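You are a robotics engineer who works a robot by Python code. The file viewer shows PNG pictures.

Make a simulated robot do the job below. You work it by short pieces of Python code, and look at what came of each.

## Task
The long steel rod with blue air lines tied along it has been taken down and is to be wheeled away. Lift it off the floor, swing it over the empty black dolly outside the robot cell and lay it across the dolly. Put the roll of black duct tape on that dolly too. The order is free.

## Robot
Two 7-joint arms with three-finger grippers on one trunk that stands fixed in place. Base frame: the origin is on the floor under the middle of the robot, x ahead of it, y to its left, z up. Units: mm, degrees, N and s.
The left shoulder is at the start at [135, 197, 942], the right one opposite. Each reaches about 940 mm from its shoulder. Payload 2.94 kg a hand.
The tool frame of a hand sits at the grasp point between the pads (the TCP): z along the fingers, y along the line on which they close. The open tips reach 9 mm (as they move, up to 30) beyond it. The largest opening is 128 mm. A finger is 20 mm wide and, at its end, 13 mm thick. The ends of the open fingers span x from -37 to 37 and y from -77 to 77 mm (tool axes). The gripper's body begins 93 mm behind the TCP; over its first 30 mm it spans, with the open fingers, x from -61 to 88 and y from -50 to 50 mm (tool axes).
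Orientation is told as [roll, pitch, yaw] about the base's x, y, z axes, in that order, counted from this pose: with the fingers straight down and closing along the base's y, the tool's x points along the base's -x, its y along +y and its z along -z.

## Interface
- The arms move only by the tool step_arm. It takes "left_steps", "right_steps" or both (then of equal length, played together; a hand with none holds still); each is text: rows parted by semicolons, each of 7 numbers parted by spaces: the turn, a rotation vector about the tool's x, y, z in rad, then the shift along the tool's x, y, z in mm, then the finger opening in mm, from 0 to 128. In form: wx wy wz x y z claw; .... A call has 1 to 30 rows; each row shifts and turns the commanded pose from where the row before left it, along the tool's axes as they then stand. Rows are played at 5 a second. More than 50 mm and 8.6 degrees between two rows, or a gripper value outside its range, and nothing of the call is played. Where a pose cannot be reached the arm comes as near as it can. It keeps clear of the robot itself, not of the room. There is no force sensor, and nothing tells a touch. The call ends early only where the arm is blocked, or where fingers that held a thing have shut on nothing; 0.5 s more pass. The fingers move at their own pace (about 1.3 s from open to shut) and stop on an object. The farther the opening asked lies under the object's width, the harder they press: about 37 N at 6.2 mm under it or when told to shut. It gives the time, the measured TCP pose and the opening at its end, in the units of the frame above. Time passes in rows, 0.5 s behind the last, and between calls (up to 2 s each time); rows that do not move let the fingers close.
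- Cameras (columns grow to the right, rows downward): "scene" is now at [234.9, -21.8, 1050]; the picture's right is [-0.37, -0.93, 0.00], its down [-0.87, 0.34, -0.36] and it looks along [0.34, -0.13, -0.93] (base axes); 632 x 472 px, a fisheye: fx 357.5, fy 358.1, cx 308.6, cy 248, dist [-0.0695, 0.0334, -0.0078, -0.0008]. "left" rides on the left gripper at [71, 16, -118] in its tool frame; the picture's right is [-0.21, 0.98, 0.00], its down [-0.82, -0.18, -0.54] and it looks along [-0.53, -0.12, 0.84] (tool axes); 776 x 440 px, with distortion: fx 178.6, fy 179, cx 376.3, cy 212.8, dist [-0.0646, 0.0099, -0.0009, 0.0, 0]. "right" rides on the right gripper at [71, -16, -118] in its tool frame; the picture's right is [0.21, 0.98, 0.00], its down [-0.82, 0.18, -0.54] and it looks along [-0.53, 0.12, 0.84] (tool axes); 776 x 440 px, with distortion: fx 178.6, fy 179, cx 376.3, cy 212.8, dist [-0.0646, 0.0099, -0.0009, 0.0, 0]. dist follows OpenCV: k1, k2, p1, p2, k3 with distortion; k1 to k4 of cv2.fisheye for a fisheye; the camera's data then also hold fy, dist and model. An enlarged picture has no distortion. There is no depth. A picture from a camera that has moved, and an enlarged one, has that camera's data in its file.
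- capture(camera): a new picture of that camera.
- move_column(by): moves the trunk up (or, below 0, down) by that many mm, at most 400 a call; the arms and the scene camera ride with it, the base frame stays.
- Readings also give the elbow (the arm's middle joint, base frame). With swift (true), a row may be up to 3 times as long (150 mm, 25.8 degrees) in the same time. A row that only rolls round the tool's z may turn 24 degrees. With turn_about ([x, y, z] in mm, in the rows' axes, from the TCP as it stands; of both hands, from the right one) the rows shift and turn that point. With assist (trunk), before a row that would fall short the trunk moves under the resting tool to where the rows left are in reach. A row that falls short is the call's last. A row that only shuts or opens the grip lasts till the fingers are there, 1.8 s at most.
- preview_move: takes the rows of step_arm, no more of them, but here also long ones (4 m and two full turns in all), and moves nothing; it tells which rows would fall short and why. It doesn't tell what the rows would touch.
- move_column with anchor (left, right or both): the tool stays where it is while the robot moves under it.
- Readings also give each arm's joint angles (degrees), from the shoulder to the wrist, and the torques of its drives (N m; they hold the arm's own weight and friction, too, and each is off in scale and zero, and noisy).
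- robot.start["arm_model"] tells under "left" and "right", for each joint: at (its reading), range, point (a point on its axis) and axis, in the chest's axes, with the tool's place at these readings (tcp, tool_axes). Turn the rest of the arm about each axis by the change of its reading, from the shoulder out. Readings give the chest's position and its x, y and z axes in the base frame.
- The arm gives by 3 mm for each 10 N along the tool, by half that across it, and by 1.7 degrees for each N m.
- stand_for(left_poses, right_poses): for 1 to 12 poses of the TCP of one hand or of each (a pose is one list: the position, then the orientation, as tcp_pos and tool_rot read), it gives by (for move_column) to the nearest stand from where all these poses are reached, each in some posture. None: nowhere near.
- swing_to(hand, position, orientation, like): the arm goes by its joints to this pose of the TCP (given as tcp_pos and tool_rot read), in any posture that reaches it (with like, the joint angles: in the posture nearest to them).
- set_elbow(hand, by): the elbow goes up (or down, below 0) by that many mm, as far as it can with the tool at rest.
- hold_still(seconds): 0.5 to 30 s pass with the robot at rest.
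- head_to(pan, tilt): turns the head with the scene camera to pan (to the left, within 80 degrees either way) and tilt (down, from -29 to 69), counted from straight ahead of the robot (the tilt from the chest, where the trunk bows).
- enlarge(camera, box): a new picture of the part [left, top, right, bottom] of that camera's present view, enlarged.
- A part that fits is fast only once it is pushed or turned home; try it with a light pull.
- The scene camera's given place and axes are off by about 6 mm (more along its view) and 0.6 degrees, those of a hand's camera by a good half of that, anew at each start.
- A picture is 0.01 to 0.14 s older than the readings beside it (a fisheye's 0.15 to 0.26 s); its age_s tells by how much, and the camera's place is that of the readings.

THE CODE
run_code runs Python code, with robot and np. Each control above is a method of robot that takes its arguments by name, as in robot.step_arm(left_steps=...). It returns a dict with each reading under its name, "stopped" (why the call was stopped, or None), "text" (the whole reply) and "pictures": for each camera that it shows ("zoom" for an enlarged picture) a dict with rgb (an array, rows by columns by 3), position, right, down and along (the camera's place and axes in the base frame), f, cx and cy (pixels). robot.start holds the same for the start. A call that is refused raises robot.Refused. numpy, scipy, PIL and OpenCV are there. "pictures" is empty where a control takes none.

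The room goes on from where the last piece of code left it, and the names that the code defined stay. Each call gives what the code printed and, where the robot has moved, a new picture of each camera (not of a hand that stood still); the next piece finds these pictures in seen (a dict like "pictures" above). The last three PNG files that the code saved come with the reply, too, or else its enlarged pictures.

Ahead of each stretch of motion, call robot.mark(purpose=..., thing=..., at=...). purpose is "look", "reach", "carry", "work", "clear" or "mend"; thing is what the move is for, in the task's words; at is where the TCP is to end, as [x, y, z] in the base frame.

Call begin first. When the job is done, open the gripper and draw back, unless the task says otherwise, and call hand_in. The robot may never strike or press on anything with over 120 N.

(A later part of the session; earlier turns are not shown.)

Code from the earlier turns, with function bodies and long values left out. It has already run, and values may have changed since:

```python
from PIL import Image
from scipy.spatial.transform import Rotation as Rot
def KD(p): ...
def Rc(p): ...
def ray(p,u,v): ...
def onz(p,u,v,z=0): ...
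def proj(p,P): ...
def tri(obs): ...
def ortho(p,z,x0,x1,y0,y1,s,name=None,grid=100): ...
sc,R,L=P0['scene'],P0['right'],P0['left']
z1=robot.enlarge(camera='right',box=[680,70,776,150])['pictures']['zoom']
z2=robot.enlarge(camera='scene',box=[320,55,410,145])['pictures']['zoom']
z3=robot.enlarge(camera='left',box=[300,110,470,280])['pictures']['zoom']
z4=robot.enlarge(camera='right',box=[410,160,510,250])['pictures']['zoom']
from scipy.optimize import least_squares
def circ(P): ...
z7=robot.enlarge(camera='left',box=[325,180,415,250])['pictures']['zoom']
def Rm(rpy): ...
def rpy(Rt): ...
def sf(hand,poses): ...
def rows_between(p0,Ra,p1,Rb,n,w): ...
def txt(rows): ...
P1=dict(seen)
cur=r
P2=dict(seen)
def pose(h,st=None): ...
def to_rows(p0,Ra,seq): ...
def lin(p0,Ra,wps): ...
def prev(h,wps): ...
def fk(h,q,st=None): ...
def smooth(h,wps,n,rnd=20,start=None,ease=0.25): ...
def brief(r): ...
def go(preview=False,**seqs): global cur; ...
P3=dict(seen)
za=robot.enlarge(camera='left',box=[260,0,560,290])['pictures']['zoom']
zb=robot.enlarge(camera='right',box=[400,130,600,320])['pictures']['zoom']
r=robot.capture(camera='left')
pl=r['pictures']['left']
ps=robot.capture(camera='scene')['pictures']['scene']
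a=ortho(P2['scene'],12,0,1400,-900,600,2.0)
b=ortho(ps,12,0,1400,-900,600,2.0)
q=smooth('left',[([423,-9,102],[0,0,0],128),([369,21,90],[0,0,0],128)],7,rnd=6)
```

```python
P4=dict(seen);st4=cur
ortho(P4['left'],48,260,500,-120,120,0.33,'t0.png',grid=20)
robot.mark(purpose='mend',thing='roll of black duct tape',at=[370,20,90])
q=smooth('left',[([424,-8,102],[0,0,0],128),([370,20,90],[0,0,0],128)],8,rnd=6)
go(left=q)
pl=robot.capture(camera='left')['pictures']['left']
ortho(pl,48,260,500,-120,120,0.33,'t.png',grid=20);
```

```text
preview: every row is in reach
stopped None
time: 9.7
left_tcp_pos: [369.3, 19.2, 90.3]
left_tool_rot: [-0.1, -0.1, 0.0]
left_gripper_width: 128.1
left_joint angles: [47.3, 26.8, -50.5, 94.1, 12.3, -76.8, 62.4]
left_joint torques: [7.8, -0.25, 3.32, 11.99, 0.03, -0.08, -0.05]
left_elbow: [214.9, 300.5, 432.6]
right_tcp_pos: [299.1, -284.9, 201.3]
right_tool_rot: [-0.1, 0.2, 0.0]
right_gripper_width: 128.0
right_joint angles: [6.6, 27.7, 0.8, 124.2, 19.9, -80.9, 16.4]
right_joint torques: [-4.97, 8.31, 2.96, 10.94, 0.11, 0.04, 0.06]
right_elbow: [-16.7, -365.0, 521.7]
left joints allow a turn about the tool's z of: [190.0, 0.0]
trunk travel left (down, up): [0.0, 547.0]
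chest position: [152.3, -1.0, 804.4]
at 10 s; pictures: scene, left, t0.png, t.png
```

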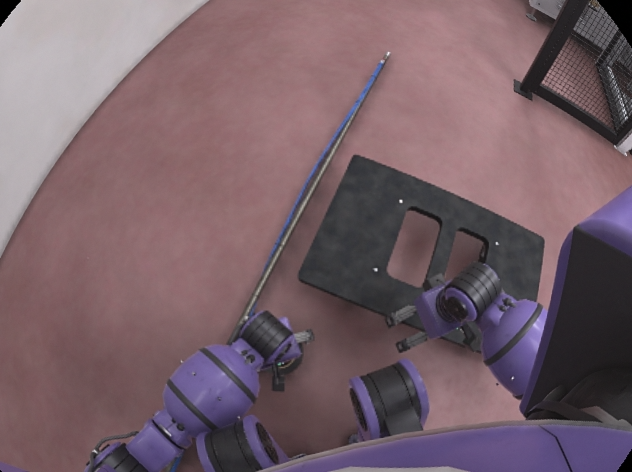

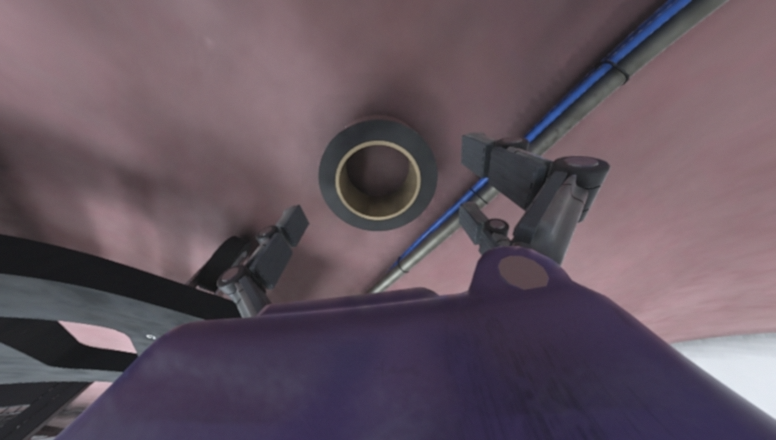

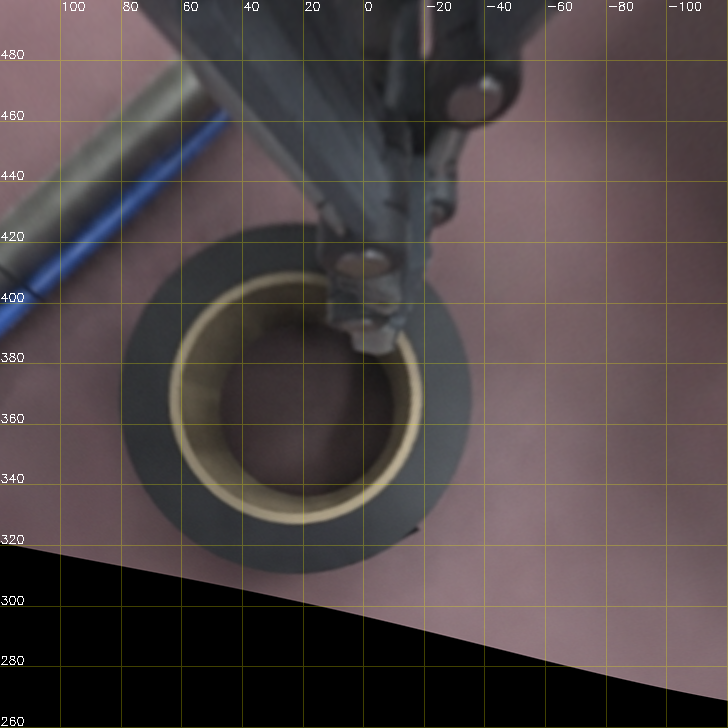

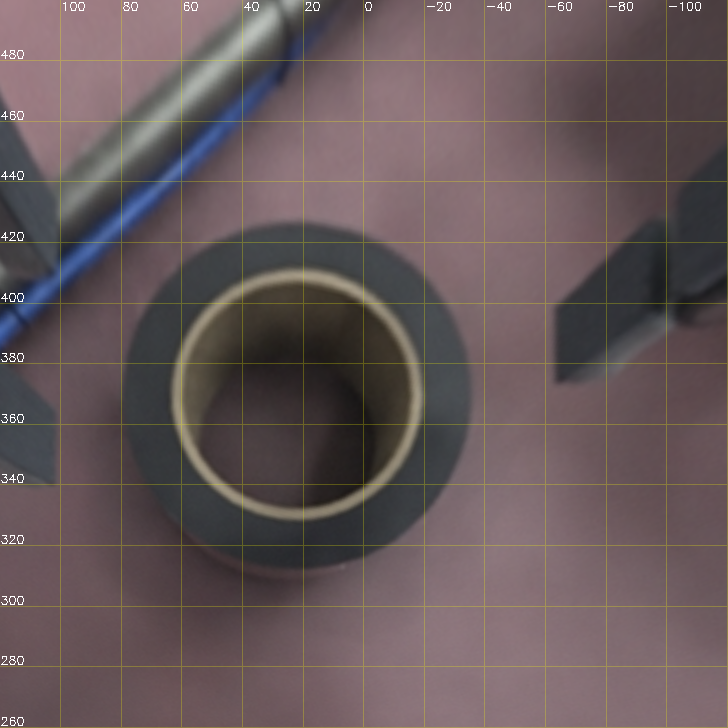

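```python
g=np.array([372,19.5,27.])
robot.mark(purpose='reach',thing='roll of black duct tape',at=g.tolist())
ok=go(left=smooth('left',[(g,[0,0,0],128)],6))
pl=robot.capture(camera='left')['pictures']['left']
ortho(pl,48,260,500,-120,120,0.33,'t.png',grid=20);
```

```text
preview: every row is in reach
stopped None
time: 11.1
left_tcp_pos: [372.4, 21.3, 26.5]
left_tool_rot: [-0.1, 0.0, 0.0]
left_gripper_width: 128.1
left_joint angles: [48.9, 22.7, -50.7, 79.2, 11.7, -66.3, 60.0]
left_joint torques: [7.85, -0.12, 2.65, 11.69, -0.14, -0.16, 0.09]
left_elbow: [220.1, 268.5, 426.7]
right_tcp_pos: [299.1, -284.9, 201.3]
right_tool_rot: [-0.1, 0.2, 0.0]
right_gripper_width: 128.0
right_joint angles: [6.6, 27.7, 0.8, 124.2, 19.9, -80.9, 16.4]
right_joint torques: [-5.7, 8.86, 3.34, 11.02, 0.16, 0.05, 0.04]
right_elbow: [-16.7, -365.0, 521.7]
left joints allow a turn about the tool's z of: [200.0, -20.0]
trunk travel left (down, up): [0.0, 547.0]
chest position: [152.2, -1.0, 804.4]
at 11 s; pictures: scene, left, t.png
```

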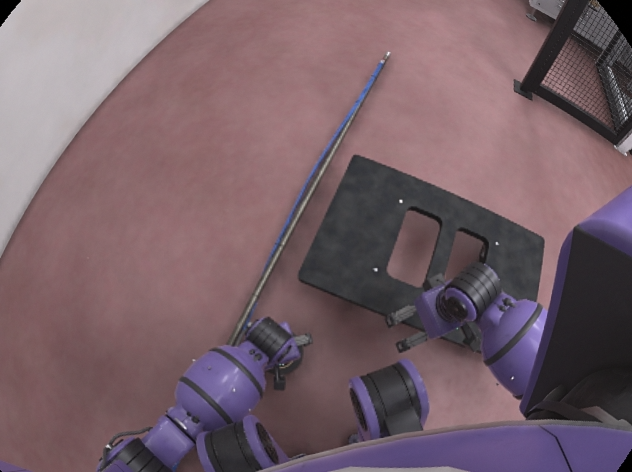

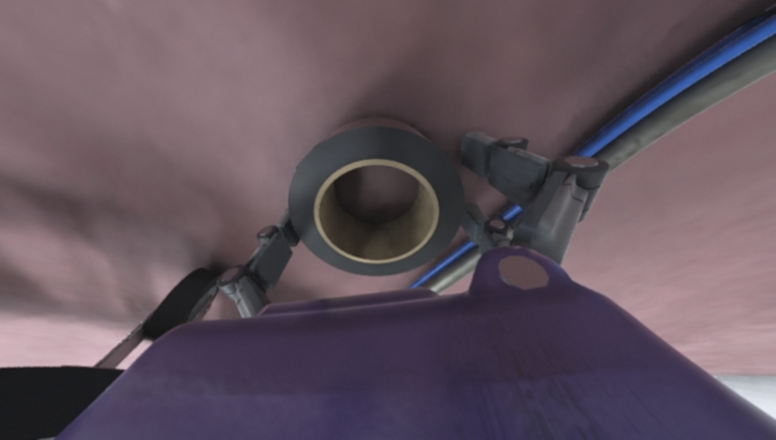

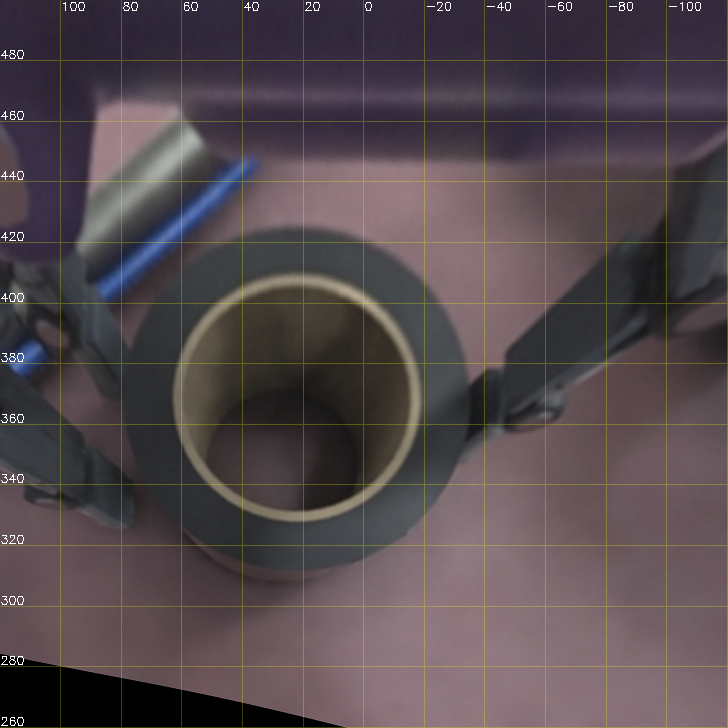

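```python
cur=robot.step_arm(left_steps='0 0 0 0 0 0 100');print(cur['left_gripper_width'],cur['left_tcp_pos'],cur['stopped'])
T=np.array([565,-268,0.])
if 104<cur['left_gripper_width']<120:
    robot.mark(purpose='carry',thing='roll of black duct tape',at=[565,-268,162])
    q=smooth('left',[([385,12,212],[0,0,0],100),([555,-253,212],[0,0,0],100),(T+[0,0,182],[0,0,0],100)],20,rnd=25)
    print(np.array([x[0] for x in q]))
    go(left=q)
```

```text
110.4 [372.7, 21.0, 26.8] None
[[ 372.9   20.8   30.4]
 [ 373.6   20.3   41. ]
 [ 374.8   19.4   58.8]
 [ 376.5   18.2   83.7]
 [ 378.6   16.7  115.8]
 [ 381.    14.9  151.3]
 [ 384.3   11.6  184.9]
 [ 393.4   -1.3  206.4]
 [ 410.1  -27.2  211.7]
 [ 429.3  -57.   212. ]
 [ 448.6  -87.1  212. ]
 [ 467.8 -117.1  212. ]
 [ 487.1 -147.2  212. ]
 [ 506.4 -177.3  212. ]
 [ 525.7 -207.3  211.9]
 [ 542.4 -233.3  209.8]
 [ 553.6 -250.7  202.2]
 [ 560.2 -260.8  192. ]
 [ 563.8 -266.2  184.6]
 [ 565.  -268.   182. ]]
preview: left hand would fall short: row 19 (row 19: the arm would meet the robot's body; short by 8.0 mm and 0.0 degrees; no clear posture reaches the last pose from here; it does with the tool turned by [-11.0, -11.0, 0.0] degrees about the base axes; with assist the robot looks for a place from which the rows are in reach)
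at 12 s; pictures: scene, left
```

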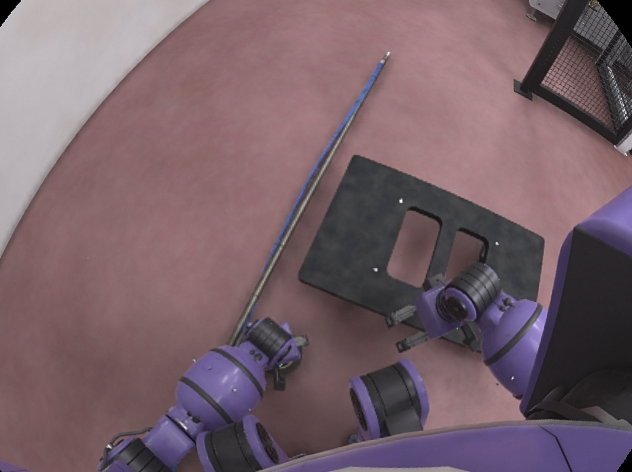

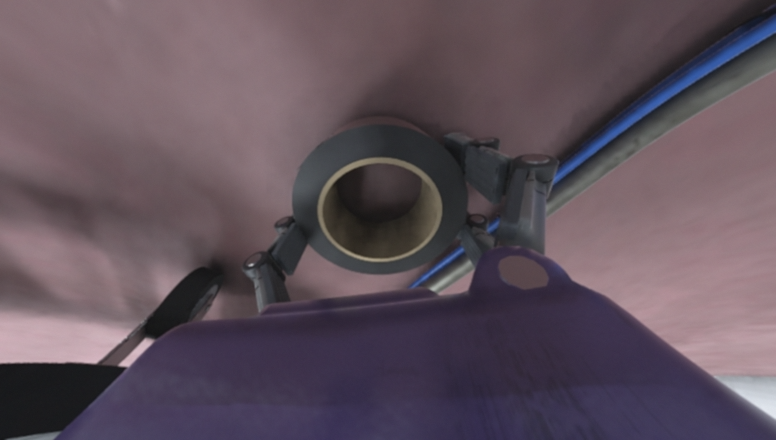

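```python
T=np.array([543,-240,0.])
robot.mark(purpose='carry',thing='roll of black duct tape',at=[543,-240,162])
q=smooth('left',[([385,12,212],[0,0,0],100),([535,-228,212],[0,0,0],100),(T+[0,0,182],[0,0,0],100)],19,rnd=25)
pv=robot.preview_move(left_steps=txt(to_rows(*pose('left'),q+[(T+[0,0,z],Rm([0,0,0]),100) for z in(172,162,155)])))['text'];print(pv)
if 'fall short' not in pv: go(left=q)
```

```text
every row is in reach
preview: every row is in reach
stopped None
time: 16.2
left_tcp_pos: [543.2, -240.8, 181.1]
left_tool_rot: [0.0, 0.0, 0.0]
left_gripper_width: 110.4
left_joint angles: [84.9, -6.5, -44.6, 46.8, 18.3, -79.5, 60.1]
left_joint torques: [24.71, -6.5, 3.89, 13.96, 0.07, 0.01, -0.04]
left_elbow: [370.1, 33.5, 510.1]
right_tcp_pos: [299.2, -284.8, 201.3]
right_tool_rot: [-0.1, 0.2, 0.0]
right_gripper_width: 128.0
right_joint angles: [6.7, 27.6, 0.8, 124.2, 19.8, -80.9, 16.4]
right_joint torques: [-6.1, 8.86, 3.16, 11.04, 0.19, 0.09, 0.04]
right_elbow: [-16.7, -365.0, 521.7]
left joints allow a turn about the tool's z of: [90.0, -120.0]
trunk travel left (down, up): [0.0, 547.0]
chest position: [152.3, -1.0, 804.6]
at 16 s; pictures: scene, left
```

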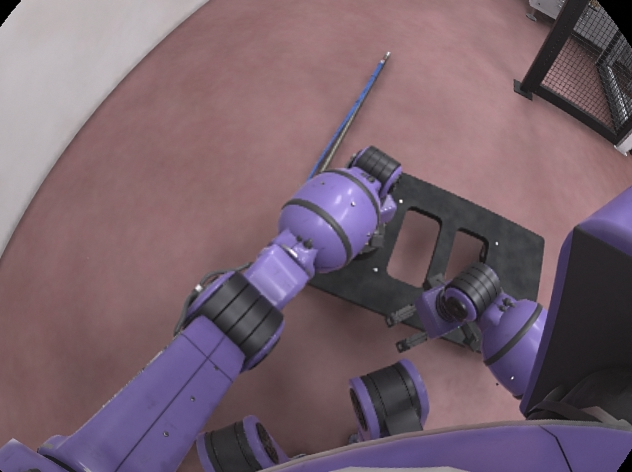

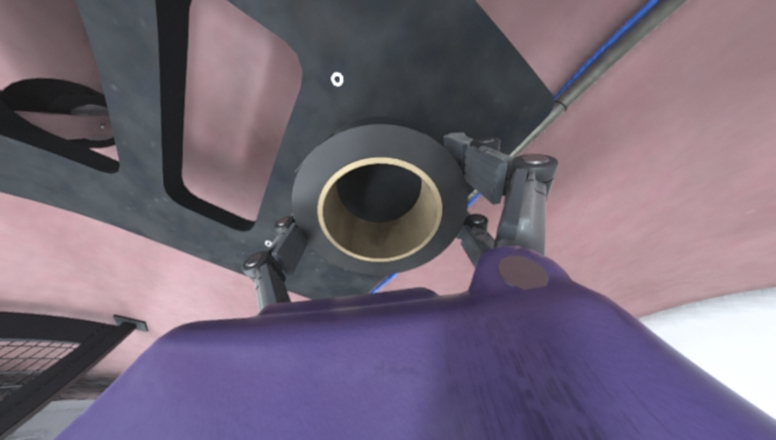

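```python
P5=dict(seen)
def blob(p,u0,v0,r=7):
    im=p['rgb'].astype(float).min(2);u0=int(round(u0));v0=int(round(v0));w=im[v0-r:v0+r+1,u0-r:u0+r+1];w=np.maximum(w-(np.median(w)+w.max())/2*0.9,0)
    Y,X=np.mgrid[v0-r:v0+r+1,u0-r:u0+r+1];return (p,(w*X).sum()/w.sum(),(w*Y).sum()/w.sum())
o=[blob(P5['left'],337,79,11),blob(P2['left'],212,243),blob(P1['left'],235,221),blob(L,270,190)]
print(tri(o));print(tri(o+[blob(R,374.5,220),blob(P1['right'],374,249),blob(P2['right'],374,271)]))
print(tri([blob(P5['left'],268,243,4),blob(P2['left'],205,305,4),blob(L,251.5,247,3),blob(R,311,253,3),blob(P2['scene'],401,201,4)]))
```

```text
(array([ 450.3, -251.6,  132.7]), [1.6151630178989291, 0.5984556441661265, 0.23006396866326748, 1.8202651327782178])
(array([ 451.6, -253.8,  131.8]), [2.9257427745499274, 0.20719990890849124, 1.1682749742723026, 2.528878922892516, 1.2077951579816184, 1.7310257322083427, 2.677454517334277])
(array([ 588.9, -390.5,  133.9]), [1.8227238836154191, 0.6296023785116627, 2.8548610926566536, 1.8093030087079156, 2.919164386249071])
at 16 s; pictures: none, as the robot has not moved
```

```python
robot.mark(purpose='carry',thing='roll of black duct tape',at=[543,-240,158])
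ok=go(left=smooth('left',[(T+[0,0,157.5],[0,0,0],100)],4))
if ok:
    robot.mark(purpose='clear',thing='roll of black duct tape',at=[580,250,380])
    cur=robot.step_arm(left_steps='0 0 0 0 0 0 128');print(cur['left_gripper_width'],cur['stopped'])
    q=smooth('left',[(T+[0,0,270],[0,0,0],128),([580,250,380],[0,0,0],128)],19,rnd=18)
    print(np.array([x[0] for x in q])[:7])
    go(left=q)
```

```text
preview: every row is in reach
stopped None
time: 17.1
left_tcp_pos: [542.7, -241.3, 162.2]
left_tool_rot: [-0.1, 0.0, -0.1]
left_gripper_width: 110.4
left_joint angles: [85.9, -8.1, -44.3, 40.5, 18.2, -75.0, 58.9]
left_joint torques: [18.14, -4.34, 2.33, 8.72, -0.19, 0.91, -0.13]
left_elbow: [373.3, 25.2, 512.7]
right_tcp_pos: [299.0, -284.8, 201.6]
right_tool_rot: [-0.1, 0.2, 0.0]
right_gripper_width: 128.0
right_joint angles: [6.7, 27.7, 0.8, 124.2, 19.8, -80.9, 16.4]
right_joint torques: [-5.39, 8.75, 3.25, 10.88, 0.15, 0.09, 0.02]
right_elbow: [-14.1, -365.6, 521.4]
left joints allow a turn about the tool's z of: [100.0, -120.0]
trunk travel left (down, up): [0.0, 547.0]
chest position: [151.0, -0.2, 805.4]
127.5 None
[[ 541.7 -240.1  160.7]
 [ 541.8 -240.1  174.3]
 [ 542.1 -240.1  197.1]
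 [ 542.5 -240.   229. ]
 [ 543.4 -233.   264.4]
 [ 546.2 -197.8  279.4]
 [ 549.4 -155.7  288.9]]
preview: every row is in reach
stopped None
time: 22.0
left_tcp_pos: [579.2, 249.0, 382.9]
left_tool_rot: [0.0, 0.1, -0.2]
left_gripper_width: 127.5
left_joint angles: [60.0, 64.4, -19.3, 115.0, 59.7, -97.2, 46.3]
left_joint torques: [16.27, 10.5, 12.74, 7.04, -0.09, -0.2, 0.08]
left_elbow: [331.5, 474.6, 594.9]
right_tcp_pos: [299.1, -284.9, 201.3]
right_tool_rot: [-0.1, 0.2, 0.0]
right_gripper_width: 128.0
right_joint angles: [6.6, 27.7, 0.8, 124.3, 19.9, -81.0, 16.4]
right_joint torques: [-5.17, 8.08, 2.96, 11.01, 0.09, -0.02, 0.06]
right_elbow: [-15.1, -366.7, 524.6]
left joints allow a turn about the tool's z of: [230.0, -140.0]
trunk travel left (down, up): [0.0, 547.0]
chest position: [154.0, -0.3, 805.7]
at 22 s; pictures: scene, left
```

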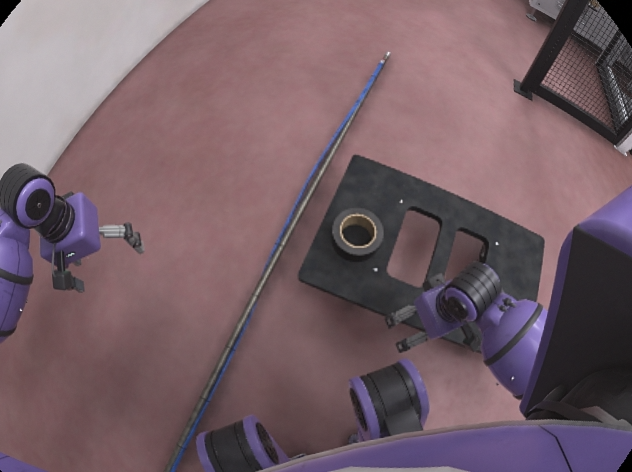

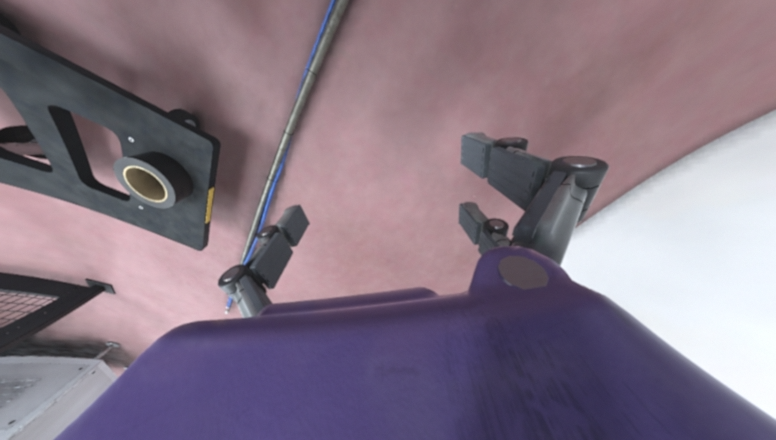

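```python
P6=dict(seen)
ya=robot.enlarge(camera='scene',box=[235,205,330,310])['pictures']['zoom']
yb=robot.enlarge(camera='left',box=[215,120,330,225])['pictures']['zoom']
yc=robot.enlarge(camera='scene',box=[340,20,430,110])['pictures']['zoom']
for p in (ya,yb): print(proj(p,[[630,-78,15],[648,-93,15],[527,32,15]]))
```

```text
[[307.  254.7]
 [324.6 208.5]
 [145.6 555.7]]
[[394.9 251.2]
 [389.5 277.8]
 [465.4  64.2]]
at 22 s; pictures: 371_zoom.png, 372_zoom.png, 373_zoom.png
```

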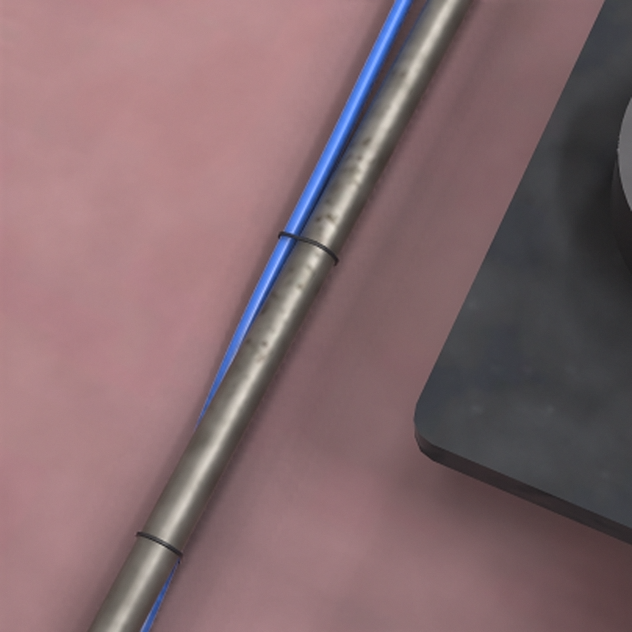

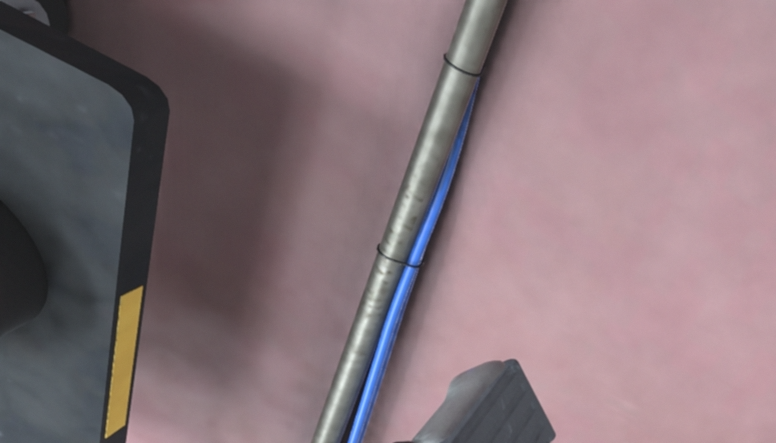

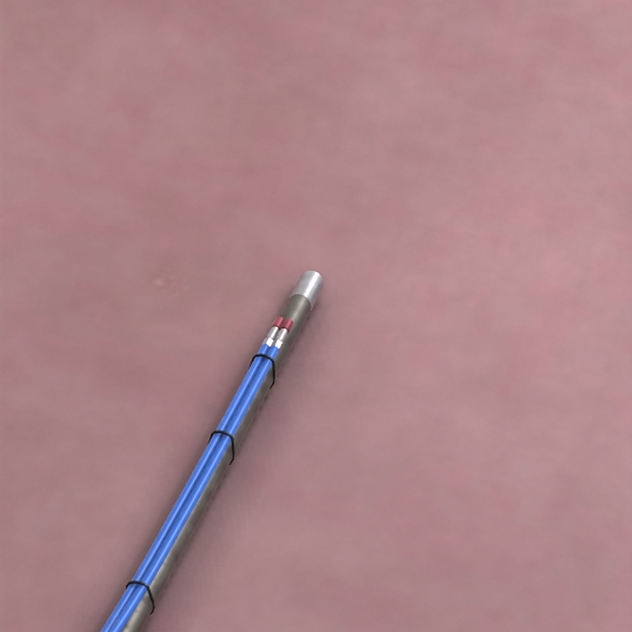

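```python
yd=robot.enlarge(camera='left',box=[205,290,255,330])['pictures']['zoom']
ye=robot.enlarge(camera='scene',box=[20,400,300,472])['pictures']['zoom']
```

```text
at 22 s; pictures: 374_zoom.png, 375_zoom.png
```

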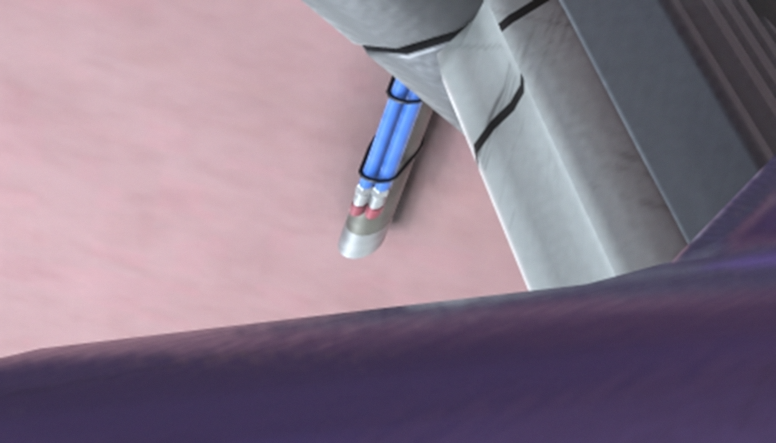

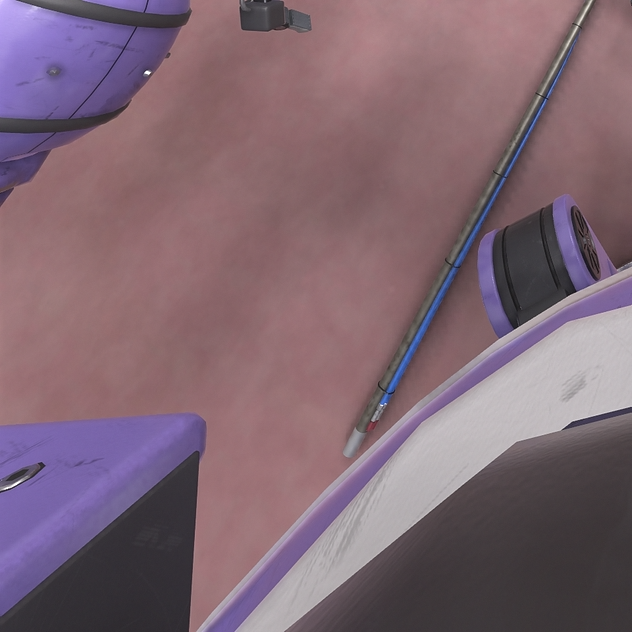

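```python
obs=[('near','R',z1,668,172),('near','S',ye,347,455),('far','S',z2,380,158),('far','S',yc,313,275),('far','L',yd,358,247),
('A','L',z3,428,174),('A','R',z4,358,358),('A','S',ya,159,545),('A','L',yb,462,64),('A','S',ye,578,26),
('B','L',z3,350,272),('B','L',z7,391,217),('B','S',ya,318,252),('B','L',yb,394,252),
('C','L',z3,533,45),('C','L',za,549,243),('C','S',ye,541,96)]
scr={'s1':[451,-253,136],'s2':[589,-390,136],'s3':[249,-449,136],'s4':[387,-586,136]}
for n,c,p,uu,vv,rr in [('s1','L',P5['left'],337,79,11),('s1','L',P2['left'],212,243,6),('s1','L',P1['left'],235,221,6),('s1','L',L,270,190,5),('s1','R',R,374.5,220,4),('s1','R',P1['right'],374,249,4),('s1','R',P2['right'],374,271,4),('s1','S',sc,357,271,4),('s1','S',P2['scene'],376,269,4),('s1','L',P6['left'],131,140,4),
 ('s2','L',P5['left'],268,243,4),('s2','L',P2['left'],205,305,4),('s2','L',L,251.5,247,3),('s2','R',R,311,253,3),('s2','S',P2['scene'],401,201,4),('s2','S',sc,380,213,4),
 ('s3','R',R,278,95,6),('s3','R',P1['right'],242,95,7),('s3','R',P2['right'],208,95,9),('s3','L',L,117,113,6),
 ('s4','R',R,211,163,5),('s4','R',P1['right'],167,182,5),('s4','R',P2['right'],130,197,6),('s4','L',L,132,197,4),('s4','S',P2['scene'],497,243,4)]:
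    obs.append((n,c,*blob(p,uu,vv,rr)))
pts={'near':[22,588,12],'far':[1274,-768,12],'A':[527,32,15],'B':[630,-78,15],'C':[425,144,15],**scr};names=list(pts)
def corr(p,e):
    q=dict(p);Rq=Rc(p)@Rot.from_rotvec(np.radians(e[3:])).as_matrix();q['position']=p['position']+Rc(p)@e[:3];q['right'],q['down'],q['along']=Rq.T;return q
def res(x):
    E={k:x[6*i:6*i+6] for i,k in enumerate('SLR')};X=dict(zip(names,x[18:].reshape(-1,3)));out=[]
    for n,c,p,uu,vv in obs:
        q=corr(p,E[c]);d=X[n]-q['position'];out+=list(np.cross(d,ray(q,uu,vv))/(0.6+0.0012*np.linalg.norm(d)))
    for k,s in zip('SLR',(1,.55,.55)): out+=list(E[k][:3]/(4*s))+list(E[k][3:]/(0.4*s))
    for n in scr: out.append((X[n][2]-135.5)/1.0)
    a=X['far']-X['near'];a/=np.linalg.norm(a)
    for n in 'ABC': out+=list(np.cross(X[n]-X['near'],a)/0.7)
    return np.array(out)
sol=least_squares(res,np.r_[np.zeros(18),np.array(list(pts.values()),float).ravel()],loss='soft_l1')
E={k:sol.x[6*i:6*i+6] for i,k in enumerate('SLR')};X=dict(zip(names,sol.x[18:].reshape(-1,3)))
print(E);print(X);print(np.sqrt((sol.fun**2).mean()))
d=X['far']-X['near'];print((X['far']+X['near'])/2,np.linalg.norm(d),np.degrees(np.arctan2(d[1],d[0])))
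q=corr(ya,E['S']);print('dia',np.linalg.norm(onz(q,172,468,15)-onz(q,214,490,15)))
```

```text
{'S': array([ -0.5,   2.4, -22. ,   0.3,  -0. ,   0.1]), 'L': array([-2.7,  1.6,  1.1, -0.3,  0.1, -0.1]), 'R': array([ 2.2,  1. , -1.6, -0.1, -0.3,  0.1])}
{'near': array([ 34.5, 553.1,  27.9]), 'far': array([1305.1, -790.7,    5.9]), 'A': array([529.7,  29. ,  19.2]), 'B': array([633.5, -80.7,  17.3]), 'C': array([426.7, 138.5,  21.4]), 's1': array([ 453.8, -254. ,  134.1]), 's2': array([ 592.3, -393.3,  135.4]), 's3': array([ 251.7, -452.3,  135.9]), 's4': array([ 390. , -591.8,  135.6])}
0.6993754662093701
[ 669.8 -118.8   16.9] 1849.5105390120766 -46.60174159845332
dia 21.356182523487647
at 22 s; pictures: none, as the robot has not moved
```

```python
for n,c,p,uu,vv in obs:
    z=135.5 if n[0]=='s' else 15
    d=ray(p,uu,vv)
    print(n,c,p['position'],onz(p,uu,vv,z),'per mm z',np.round(d[:2]/d[2],2).tolist())
print({a:(b if a!='rgb' else b.shape) for a,b in ye.items()})
print(P6['scene']['position'],P2['scene']['position'],P6['scene']['along']*1000,P2['scene']['along']*1000,ye['along']*1000)
```

```text
near R [ 227.8 -298.4  460. ] [ 24.2 578.2  15. ] per mm z [0.46, -1.97]
near S [286.3 -21.8 886. ] [ 41.  547.5  15. ] per mm z [0.28, -0.65]
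far S [ 234.9  -21.8 1050. ] [1271.5 -765.9   15. ] per mm z [-1.0, 0.72]
far S [286.3 -21.8 886. ] [1270.3 -762.9   15. ] per mm z [-1.13, 0.85]
far L [510.2 266.2 502.7] [1281.9 -763.2   15. ] per mm z [-1.58, 2.11]
A L [341.2   3.6 472.3] [525.6  32.   15. ] per mm z [-0.4, -0.06]
A R [ 227.8 -298.4  460. ] [529.5  31.2  15. ] per mm z [-0.68, -0.74]
A S [286.3 -21.8 886. ] [529.3  25.2  15. ] per mm z [-0.28, -0.05]
A L [510.2 266.2 502.7] [526.4  30.   15. ] per mm z [-0.03, 0.48]
A S [286.3 -21.8 886. ] [528.3  23.2  15. ] per mm z [-0.28, -0.05]
B L [341.2   3.6 472.3] [628.7 -78.   15. ] per mm z [-0.63, 0.18]
B L [341.2   3.6 472.3] [629.2 -78.4  15. ] per mm z [-0.63, 0.18]
B S [286.3 -21.8 886. ] [629.4 -83.1  15. ] per mm z [-0.39, 0.07]
B L [510.2 266.2 502.7] [630.4 -78.9  15. ] per mm z [-0.25, 0.71]
C L [341.2   3.6 472.3] [423.6 143.3  15. ] per mm z [-0.18, -0.31]
C L [354.5   7.6 196. ] [428.5 147.   15. ] per mm z [-0.41, -0.77]
C S [286.3 -21.8 886. ] [425.7 131.8  15. ] per mm z [-0.16, -0.18]
s1 L [ 472.7 -224.4  299.2] [ 452.1 -250.3  135.5] per mm z [0.13, 0.16]
s1 L [341.4   4.2 307.2] [ 449.3 -248.1  135.5] per mm z [-0.63, 1.47]
s1 L [341.4   4.1 357.6] [ 448.7 -248.3  135.5] per mm z [-0.48, 1.14]
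s1 L [341.2   3.6 472.3] [ 447.8 -250.3  135.5] per mm z [-0.32, 0.75]
s1 R [ 227.8 -298.4  460. ] [ 450.6 -254.4  135.5] per mm z [-0.69, -0.14]
s1 R [ 228.4 -299.6  369.6] [ 449.1 -256.1  135.5] per mm z [-0.94, -0.19]
s1 R [ 227.9 -299.8  320.4] [ 450.2 -256.2  135.5] per mm z [-1.2, -0.24]
s1 S [ 234.9  -21.8 1050. ] [ 455.  -249.9  135.5] per mm z [-0.24, 0.25]
s1 S [286.3 -21.8 885.9] [ 455.3 -249.8  135.5] per mm z [-0.23, 0.3]
s1 L [510.2 266.2 502.7] [ 449.7 -248.6  135.5] per mm z [0.16, 1.4]
s2 L [ 472.7 -224.4  299.2] [ 589.9 -390.2  135.5] per mm z [-0.72, 1.01]
s2 L [341.4   4.2 307.2] [ 586.2 -385.4  135.5] per mm z [-1.43, 2.27]
s2 L [341.2   3.6 472.3] [ 584.8 -389.2  135.5] per mm z [-0.72, 1.17]
s2 R [ 227.8 -298.4  460. ] [ 588.2 -391.8  135.5] per mm z [-1.11, 0.29]
s2 S [286.3 -21.8 885.9] [ 588.5 -386.5  135.5] per mm z [-0.4, 0.49]
s2 S [ 234.9  -21.8 1050. ] [ 590.9 -386.8  135.5] per mm z [-0.39, 0.4]
s3 R [ 227.8 -298.4  460. ] [ 251.9 -452.   135.5] per mm z [-0.07, 0.47]
s3 R [ 228.4 -299.6  369.6] [ 252.  -452.2  135.5] per mm z [-0.1, 0.65]
s3 R [ 227.9 -299.8  320.4] [ 252.4 -453.3  135.5] per mm z [-0.13, 0.83]
s3 L [341.2   3.6 472.3] [ 246.1 -450.7  135.5] per mm z [0.28, 1.35]
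s4 R [ 227.8 -298.4  460. ] [ 390.  -588.9  135.5] per mm z [-0.5, 0.9]
s4 R [ 228.4 -299.6  369.6] [ 388.1 -587.9  135.5] per mm z [-0.68, 1.23]
s4 R [ 227.9 -299.8  320.4] [ 388.9 -589.9  135.5] per mm z [-0.87, 1.57]
s4 L [341.2   3.6 472.3] [ 385.5 -588.6  135.5] per mm z [-0.13, 1.76]
s4 S [286.3 -21.8 885.9] [ 392.8 -580.5  135.5] per mm z [-0.14, 0.74]
{'position': array([286.3, -21.8, 886. ]), 'right': array([-0.4, -0.9,  0. ]), 'down': array([-0.9,  0.3, -0.4]), 'along': array([ 0.3, -0.1, -0.9]), 'f': 441.3, 'cx': 643.3, 'cy': -34.5, 'age_s': 0.233, 'rgb': (632, 632, 3)}
[286.3 -21.8 886. ] [286.3 -21.8 885.9] [ 336.8 -134.  -932. ] [ 336.7 -133.9 -932. ] [ 336.8 -134.  -932. ]
at 22 s; pictures: none, as the robot has not moved
```

```python
Cr=np.array([664,-114,17.]);yaw=-46.8
nrm=np.array([-np.sin(np.radians(yaw)),np.cos(np.radians(yaw)),0])
for roll in (4,7,10,13):
    g=Cr-Rm([roll,0,yaw])[:,2]*18
    print(roll,g,prev('right',[([400,-270,290],[0,0,-15],60,3),([*g[:2],270],[roll,0,yaw],60,7),([*g[:2],60],[roll,0,yaw],60,6),([*g[:2],-5],[roll,0,yaw],60,13)])[:200])
g=Cr-Rm([10,0,yaw])[:,2]*18
print(prev('right',[([400,-270,290],[0,0,-15],60,3),([*g[:2],270],[10,0,yaw],60,6),(g,[10,0,yaw],60,5),([*g[:2],260],[10,0,yaw],60,5),([470,-360,250],[10,0,-68],60,8),([460,-378,168],[10,0,-68],60,3)]))
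```

```text
4 [ 663.1 -114.9   35. ] right hand would fall short: row 9, 10, 16, 17, 18, 19, 20, 21, 22, 23, 24, 25, 26, 27, 28, 29 (row 9: the arm would meet the robot's body; short by 38.0 mm and 4.0 degrees; no clear posture reaches t
7 [ 662.4 -115.5   34.9] right hand would fall short: row 9, 10, 16, 17, 18, 19, 20, 21, 22, 23, 24, 25, 26, 27, 28, 29 (row 9: the arm would meet the robot's body; short by 28.0 mm and 3.0 degrees; no clear posture reaches t
10 [ 661.7 -116.1   34.7] right hand would fall short: row 9, 10, 16, 17, 18, 19, 20, 21, 22, 23, 24, 25, 26, 27, 28, 29 (row 9: the arm would meet the robot's body; short by 18.0 mm and 2.0 degrees; no clear posture reaches t
13 [ 661.  -116.8   34.5] right hand would fall short: row 9, 10, 16, 17, 18, 19, 20, 21, 22, 23, 24, 25, 26, 27, 28, 29 (row 9: the arm would meet the robot's body; short by 5.0 mm and 1.0 degrees; no clear posture reaches th
right hand would fall short: row 8, 9, 10, 11, 12, 13, 14, 15, 16, 17, 18, 19, 20 (row 8: the arm would meet the robot's body; short by 11.0 mm and 1.0 degrees; another posture of the arm reaches the last pose; with assist the robot looks for a place from which the rows are in reach)
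at 22 s; pictures: scene
```

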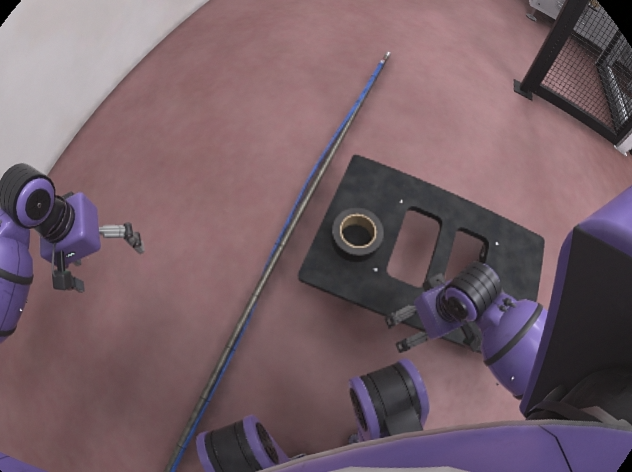

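```python
M=np.array([1,-1,1])
print('mirrorL',prev('left',[([662,116,270],[-10,0,-yaw],60,7),([662,116,60],[-10,0,-yaw],60,6),([662,116,-5],[-10,0,-yaw],60,13)])[:220])
for yw in (0,-25,-47,-70):
  for z in (270,200,120):
    print(yw,z,prev('right',[([400,-270,290],[0,0,0],60,3),([*g[:2],z],[10,0,yw],60,14)])[:260])
print(prev('right',[([400,-270,290],[0,0,-15],60,3),([*g[:2],220],[10,0,yaw],60,14),(g,[10,0,yaw],60,12)]))
print(sf('right',[[*g[:2],200,10,0,yaw]]),sf('left',[[662,116,200,-10,0,-yaw]]),sf('right',[[648,-93,30,25,0,-47]]))
```

```text
mirrorL left hand would fall short: row 25, 26 (row 25: the arm is stretched; short by 5.0 mm and 0.0 degrees; no clear posture reaches the last pose from here; with assist the robot looks for a place from which the rows are in 
0 270 right hand would fall short: row 14, 15, 16, 17 (row 14: the arm would meet the robot's body; short by 18.0 mm and 1.0 degrees; no clear posture reaches the last pose from here; it does with the tool turned by [21.0, -21.0, -4.0] degrees about the base axes; w
0 200 right hand would fall short: row 14, 15, 16, 17 (row 14: the arm would meet the robot's body; short by 10.0 mm and 0.0 degrees; no clear posture reaches the last pose from here; it does with the tool turned by [21.0, -21.0, -4.0] degrees about the base axes; w
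0 120 right hand would fall short: row 14, 15, 16, 17 (row 14: the arm would meet the robot's body; short by 13.0 mm and 0.0 degrees; no clear posture reaches the last pose from here; it does with the tool turned by [21.0, -21.0, -4.0] degrees about the base axes; w
-25 270 right hand would fall short: row 14, 15, 16, 17 (row 14: the arm would meet the robot's body; short by 6.0 mm and 0.0 degrees; no clear posture reaches the last pose from here; it does with the tool turned by [5.0, -14.0, -2.0] degrees about the base axes; wit
-25 200 right hand would fall short: row 15, 16, 17 (row 15: the arm would meet the robot's body; short by 16.0 mm and 1.0 degrees; no clear posture reaches the last pose from here; it does with the tool turned by [5.0, -14.0, -2.0] degrees about the base axes; with a
-25 120 right hand would fall short: row 15, 16, 17 (row 15: the arm would meet the robot's body; short by 21.0 mm and 2.0 degrees; no clear posture reaches the last pose from here; it does with the tool turned by [10.0, -28.0, -4.0] degrees about the base axes; with 
-47 270 right hand would fall short: row 15, 16, 17 (row 15: the arm would meet the robot's body; short by 18.0 mm and 3.0 degrees; no clear posture reaches the last pose from here; it does with the tool turned by [10.0, -11.0, 0.0] degrees about the base axes; with a
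-47 200 right hand would fall short: row 15, 16, 17 (row 15: the arm would meet the robot's body; short by 7.0 mm and 1.0 degrees; no clear posture reaches the last pose from here; it does with the tool turned by [10.0, -11.0, 0.0] degrees about the base axes; with as
-47 120 right hand would fall short: row 15, 16, 17 (row 15: the arm would meet the robot's body; short by 11.0 mm and 2.0 degrees; no clear posture reaches the last pose from here; it does with the tool turned by [0.0, -15.0, -2.0] degrees about the base axes; with a
-70 270 right hand would fall short: row 15, 16, 17 (row 15: the arm would meet the robot's body; short by 14.0 mm and 3.0 degrees; no clear posture reaches the last pose from here; it does with the tool turned by [5.0, -14.0, 0.0] degrees about the base axes; with as
-70 200 right hand would fall short: row 16, 17 (row 16: the arm would meet the robot's body; short by 22.0 mm and 5.0 degrees; no clear posture reaches the last pose from here; it does with the tool turned by [10.0, -28.0, 0.0] degrees about the base axes; with assis
-70 120 right hand would fall short: row 15, 16, 17 (row 15: the arm would meet the robot's body; short by 11.0 mm and 2.0 degrees; no clear posture reaches the last pose from here; it does with the tool turned by [10.0, -28.0, 0.0] degrees about the base axes; with a
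right hand would fall short: row 15, 16, 17, 23, 24, 25, 26, 27, 28, 29 (row 15: the arm would meet the robot's body; short by 8.0 mm and 1.0 degrees; no clear posture reaches the last pose from here; with assist the robot looks for a place from which the rows are in reach)
None 0.0 None
at 22 s; pictures: scene
```

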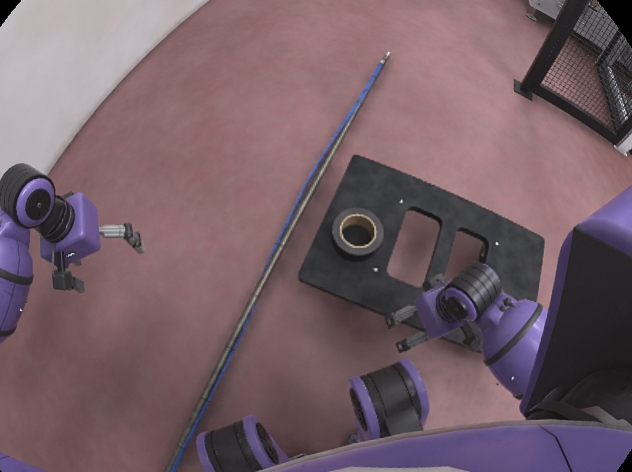

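```python
robot.mark(purpose='look',thing='long steel rod with blue air lines',at=[float(x) for x in cur['right_tcp_pos']])
cur=robot.head_to(pan=2,tilt=62);print(cur['text'])
for roll in (4,7,10,13):
    g=Cr-Rm([roll,0,yaw])[:,2]*18
    print(roll,g,prev('right',[([400,-270,290],[0,0,-15],60,3),([*g[:2],270],[roll,0,yaw],60,7),([*g[:2],60],[roll,0,yaw],60,6),([*g[:2],-5],[roll,0,yaw],60,13)])[:200])
g=Cr-Rm([10,0,yaw])[:,2]*18
print(prev('right',[([400,-270,290],[0,0,-15],60,3),([*g[:2],270],[10,0,yaw],60,6),(g,[10,0,yaw],60,5),([*g[:2],260],[10,0,yaw],60,5),([470,-360,250],[10,0,-68],60,8),([460,-378,168],[10,0,-68],60,3)]))
```

```text
time: 23.3
left_tcp_pos: [579.1, 248.6, 382.6]
left_tool_rot: [0.1, 0.1, -0.1]
left_gripper_width: 127.5
left_joint angles: [60.1, 64.3, -19.4, 115.0, 59.6, -97.3, 46.4]
left_joint torques: [16.09, 10.61, 13.18, 6.73, -0.08, -0.09, 0.0]
left_elbow: [331.7, 472.6, 596.5]
right_tcp_pos: [299.1, -284.9, 201.3]
right_tool_rot: [-0.1, 0.2, 0.0]
right_gripper_width: 128.0
right_joint angles: [6.6, 27.7, 0.8, 124.3, 19.9, -81.0, 16.4]
right_joint torques: [-5.88, 8.83, 3.12, 10.96, 0.13, 0.03, 0.03]
right_elbow: [-15.1, -366.7, 524.6]
trunk travel left (down, up): [0.0, 547.0]
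chest position: [154.1, -0.3, 805.7]
chest axes: [[0.6748, 0.0, -0.738], [0.0, 1.0, 0.0], [0.738, 0.0, 0.6748]]
head pan, tilt: [2.1, 62.0]
4 [ 663.1 -114.9   35. ] right hand would fall short: row 25, 26, 27, 28, 29 (row 25: the arm is stretched; short by 4.0 mm and 0.0 degrees; no clear posture reaches the last pose from here; with assist the robot looks for a 
7 [ 662.4 -115.5   34.9] right hand would fall short: row 27, 28, 29 (row 27: the arm is stretched; short by 6.0 mm and 0.0 degrees; no clear posture reaches the last pose from here; with assist the robot looks for a place fr
10 [ 661.7 -116.1   34.7] right hand would fall short: row 28, 29 (row 28: the arm is stretched; short by 4.0 mm and 0.0 degrees; no clear posture reaches the last pose from here; with assist the robot looks for a place from w
13 [ 661.  -116.8   34.5] right hand would fall short: row 29 (row 29: the arm is stretched; short by 4.0 mm and 0.0 degrees; no clear posture reaches the last pose from here; with assist the robot looks for a place from which
every row is in reach
at 23 s; pictures: scene
```

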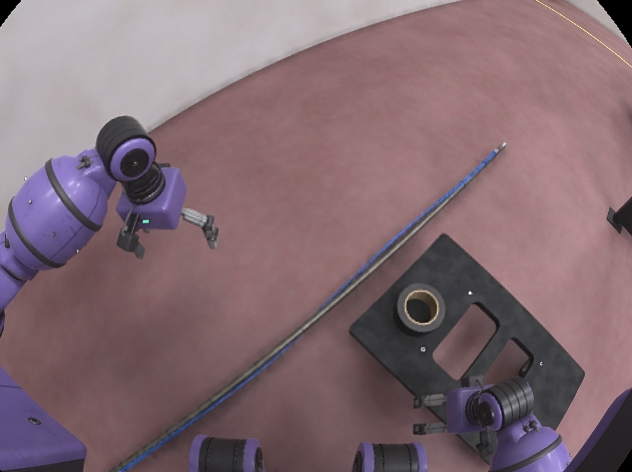

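```python
P7=dict(seen)
xa=robot.enlarge(camera='scene',box=[0,400,230,472])['pictures']['zoom']
xb=robot.enlarge(camera='scene',box=[450,110,540,200])['pictures']['zoom']
xc=robot.enlarge(camera='scene',box=[280,240,400,350])['pictures']['zoom']
print(proj(xa,[X['near']]),proj(xb,[X['far']]),proj(xc,[X['A'],X['B']]))
```

```text
[[426.2 237.5]] [[362.7 262.8]] [[111.  483. ]
 [330.3 293.8]]
at 23 s; pictures: 407_zoom.png, 408_zoom.png, 409_zoom.png
```

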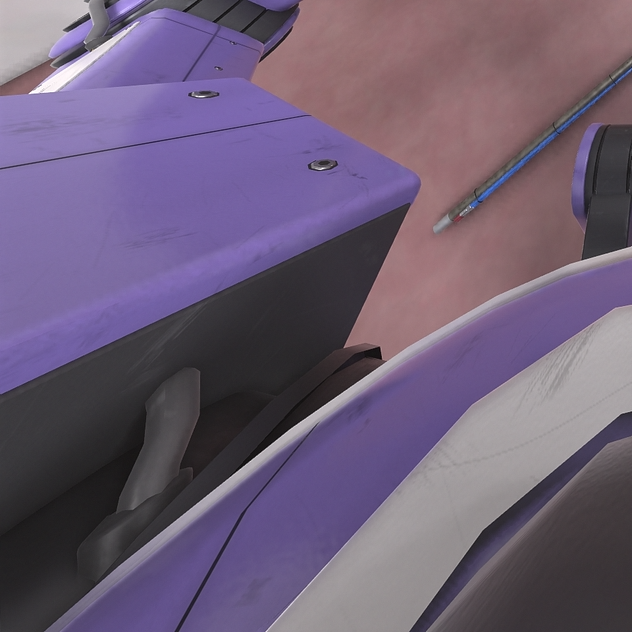

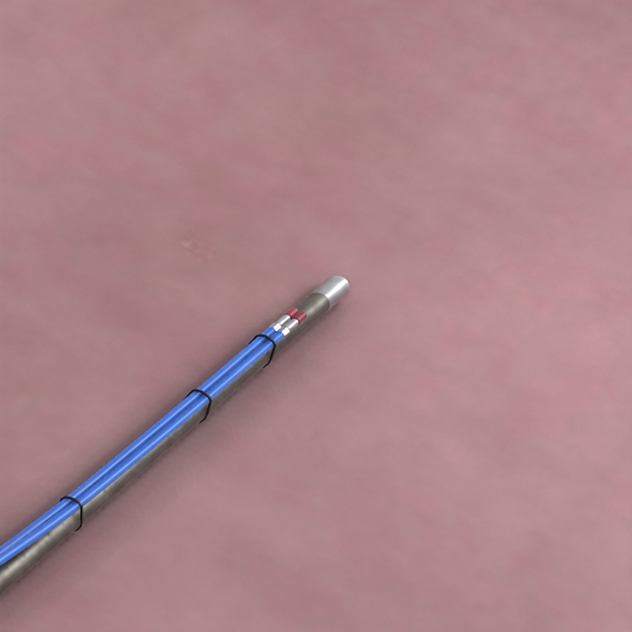

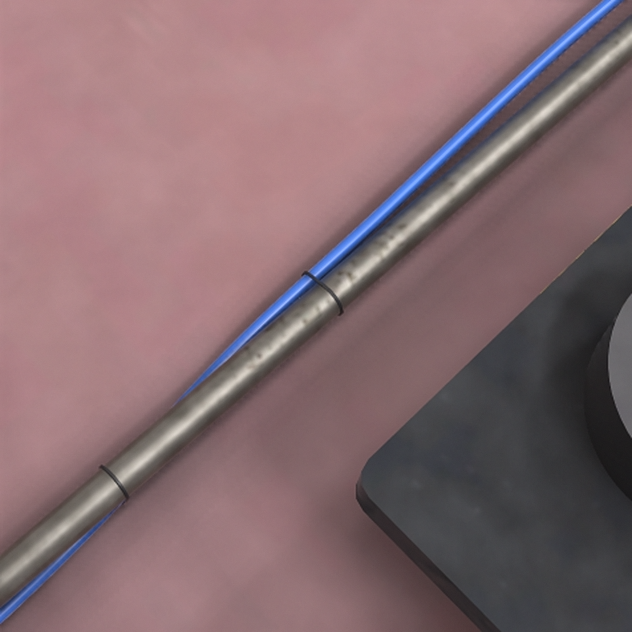

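```python
obs+=[('near','S',xa,436,231),('far','S',xb,343,281),('A','S',xc,114,482),('B','S',xc,329,297)]
for n,uu,vv in [('s1',423,349),('s2',470,293),('s4',541,363)]: obs.append((n,'S',*blob(P7['scene'],uu,vv,4)))
def ray2(q,uu,vv,k):
    d=Rc(q).T@ray(q,uu,vv);r_=np.hypot(*d[:2]);th=np.arctan2(r_,d[2])
    th*= (1+k/100)
    return Rc(q)@np.array([d[0]/r_*np.sin(th),d[1]/r_*np.sin(th),np.cos(th)])
def res2(x):
    E={k:x[7*i:7*i+7] for i,k in enumerate('SLR')};X=dict(zip(names,x[21:].reshape(-1,3)));out=[]
    for n,c,p,uu,vv in obs:
        q=corr(p,E[c][:6]);d=X[n]-q['position'];out+=list(np.cross(d,ray2(q,uu,vv,E[c][6]))/(0.6+0.0012*np.linalg.norm(d)))
    for k,s in zip('SLR',(1,.55,.55)): out+=list(E[k][:3]/(np.array([4,4,7])*s))+list(E[k][3:6]/(0.4*s))+[E[k][6]/(0.8*s)]
    for n in scr: out.append((X[n][2]-135.5)/1.0)
    out.append((X['far'][2]-11)/0.7)
    a=X['far']-X['near'];a/=np.linalg.norm(a)
    for n in 'ABC': out+=list(np.cross(X[n]-X['near'],a)/0.7)
    return np.array(out)
sol=least_squares(res2,np.r_[np.zeros(21),np.array(list(pts.values()),float).ravel()])
E={k:sol.x[7*i:7*i+7] for i,k in enumerate('SLR')};X=dict(zip(names,sol.x[21:].reshape(-1,3)))
print(E);print(X);print(np.sqrt((sol.fun**2).mean()))
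d=X['far']-X['near'];print((X['far']+X['near'])/2,np.linalg.norm(d),np.degrees(np.arctan2(d[1],d[0])))
```

```text
{'S': array([  0.5,   0.1, -11.9,   0.2,   0. ,   0. ,   1. ]), 'L': array([-3.4,  1.3,  1.1, -0.4, -0. , -0.1, -0.1]), 'R': array([ 1.3,  0.4, -2.2, -0.1, -0.3, -0. ,  0.1])}
{'near': array([ 31.5, 553.6,  26.4]), 'far': array([1301.9, -790.4,   10.8]), 'A': array([528.9,  27.2,  20. ]), 'B': array([632.4, -82.3,  18.7]), 'C': array([426.1, 136.4,  21.9]), 's1': array([ 453.4, -255.1,  134.5]), 's2': array([ 592.1, -394.7,  135.5]), 's3': array([ 251.2, -454.2,  136. ]), 's4': array([ 390. , -594.2,  135.8])}
0.5627628106244529
[ 666.7 -118.4   18.6] 1849.4724952264764 -46.61011601474018
at 23 s; pictures: none, as the robot has not moved
```

```python
Cr=np.array([666,-117,18.6]);o=[6,0,-45.5]
g=Cr-Rm(o)[:,2]*15+nrm*4
robot.mark(purpose='reach',thing='long steel rod with blue air lines',at=g.tolist())
q=smooth('right',[([400,-265,272],[0,0,-12],66),([*g[:2],262],o,66),([*g[:2],100],o,66)],19,rnd=28)
print(np.array([x[0] for x in q]))
go(right=q)
```

```text
[[ 302.6 -284.2  203.8]
 [ 313.3 -282.1  211.2]
 [ 331.  -278.6  223.6]
 [ 355.8 -273.6  240.9]
 [ 388.  -265.7  260.3]
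 [ 423.2 -251.3  269.6]
 [ 459.3 -231.8  269.7]
 [ 495.6 -211.6  268.4]
 [ 532.  -191.3  267.1]
 [ 568.3 -171.   265.7]
 [ 604.6 -150.7  264.3]
 [ 639.2 -131.3  261.1]
 [ 662.  -118.6  244.8]
 [ 667.5 -115.5  209.2]
 [ 667.8 -115.4  170.1]
 [ 667.8 -115.4  139.4]
 [ 667.8 -115.4  117.5]
 [ 667.8 -115.4  104.4]
 [ 667.8 -115.4  100. ]]
preview: every row is in reach
stopped None
time: 27.3
left_tcp_pos: [579.1, 248.6, 382.7]
left_tool_rot: [0.1, 0.1, -0.1]
left_gripper_width: 127.5
left_joint angles: [60.1, 64.3, -19.4, 115.0, 59.6, -97.3, 46.4]
left_joint torques: [15.79, 10.82, 13.47, 6.45, -0.01, -0.07, -0.02]
left_elbow: [331.7, 472.6, 596.5]
right_tcp_pos: [667.5, -115.4, 100.1]
right_tool_rot: [6.0, -0.1, -45.4]
right_gripper_width: 66.5
right_joint angles: [67.7, 10.0, 4.7, 57.0, 6.9, -71.0, 54.3]
right_joint torques: [25.2, 4.11, 0.23, 11.85, 0.15, 0.18, 0.03]
right_elbow: [335.1, -182.8, 449.6]
right joints allow a turn about the tool's z of: [150.0, -260.0]
trunk travel left (down, up): [0.0, 547.0]
chest position: [154.1, -0.3, 805.7]
at 27 s; pictures: scene, right
```

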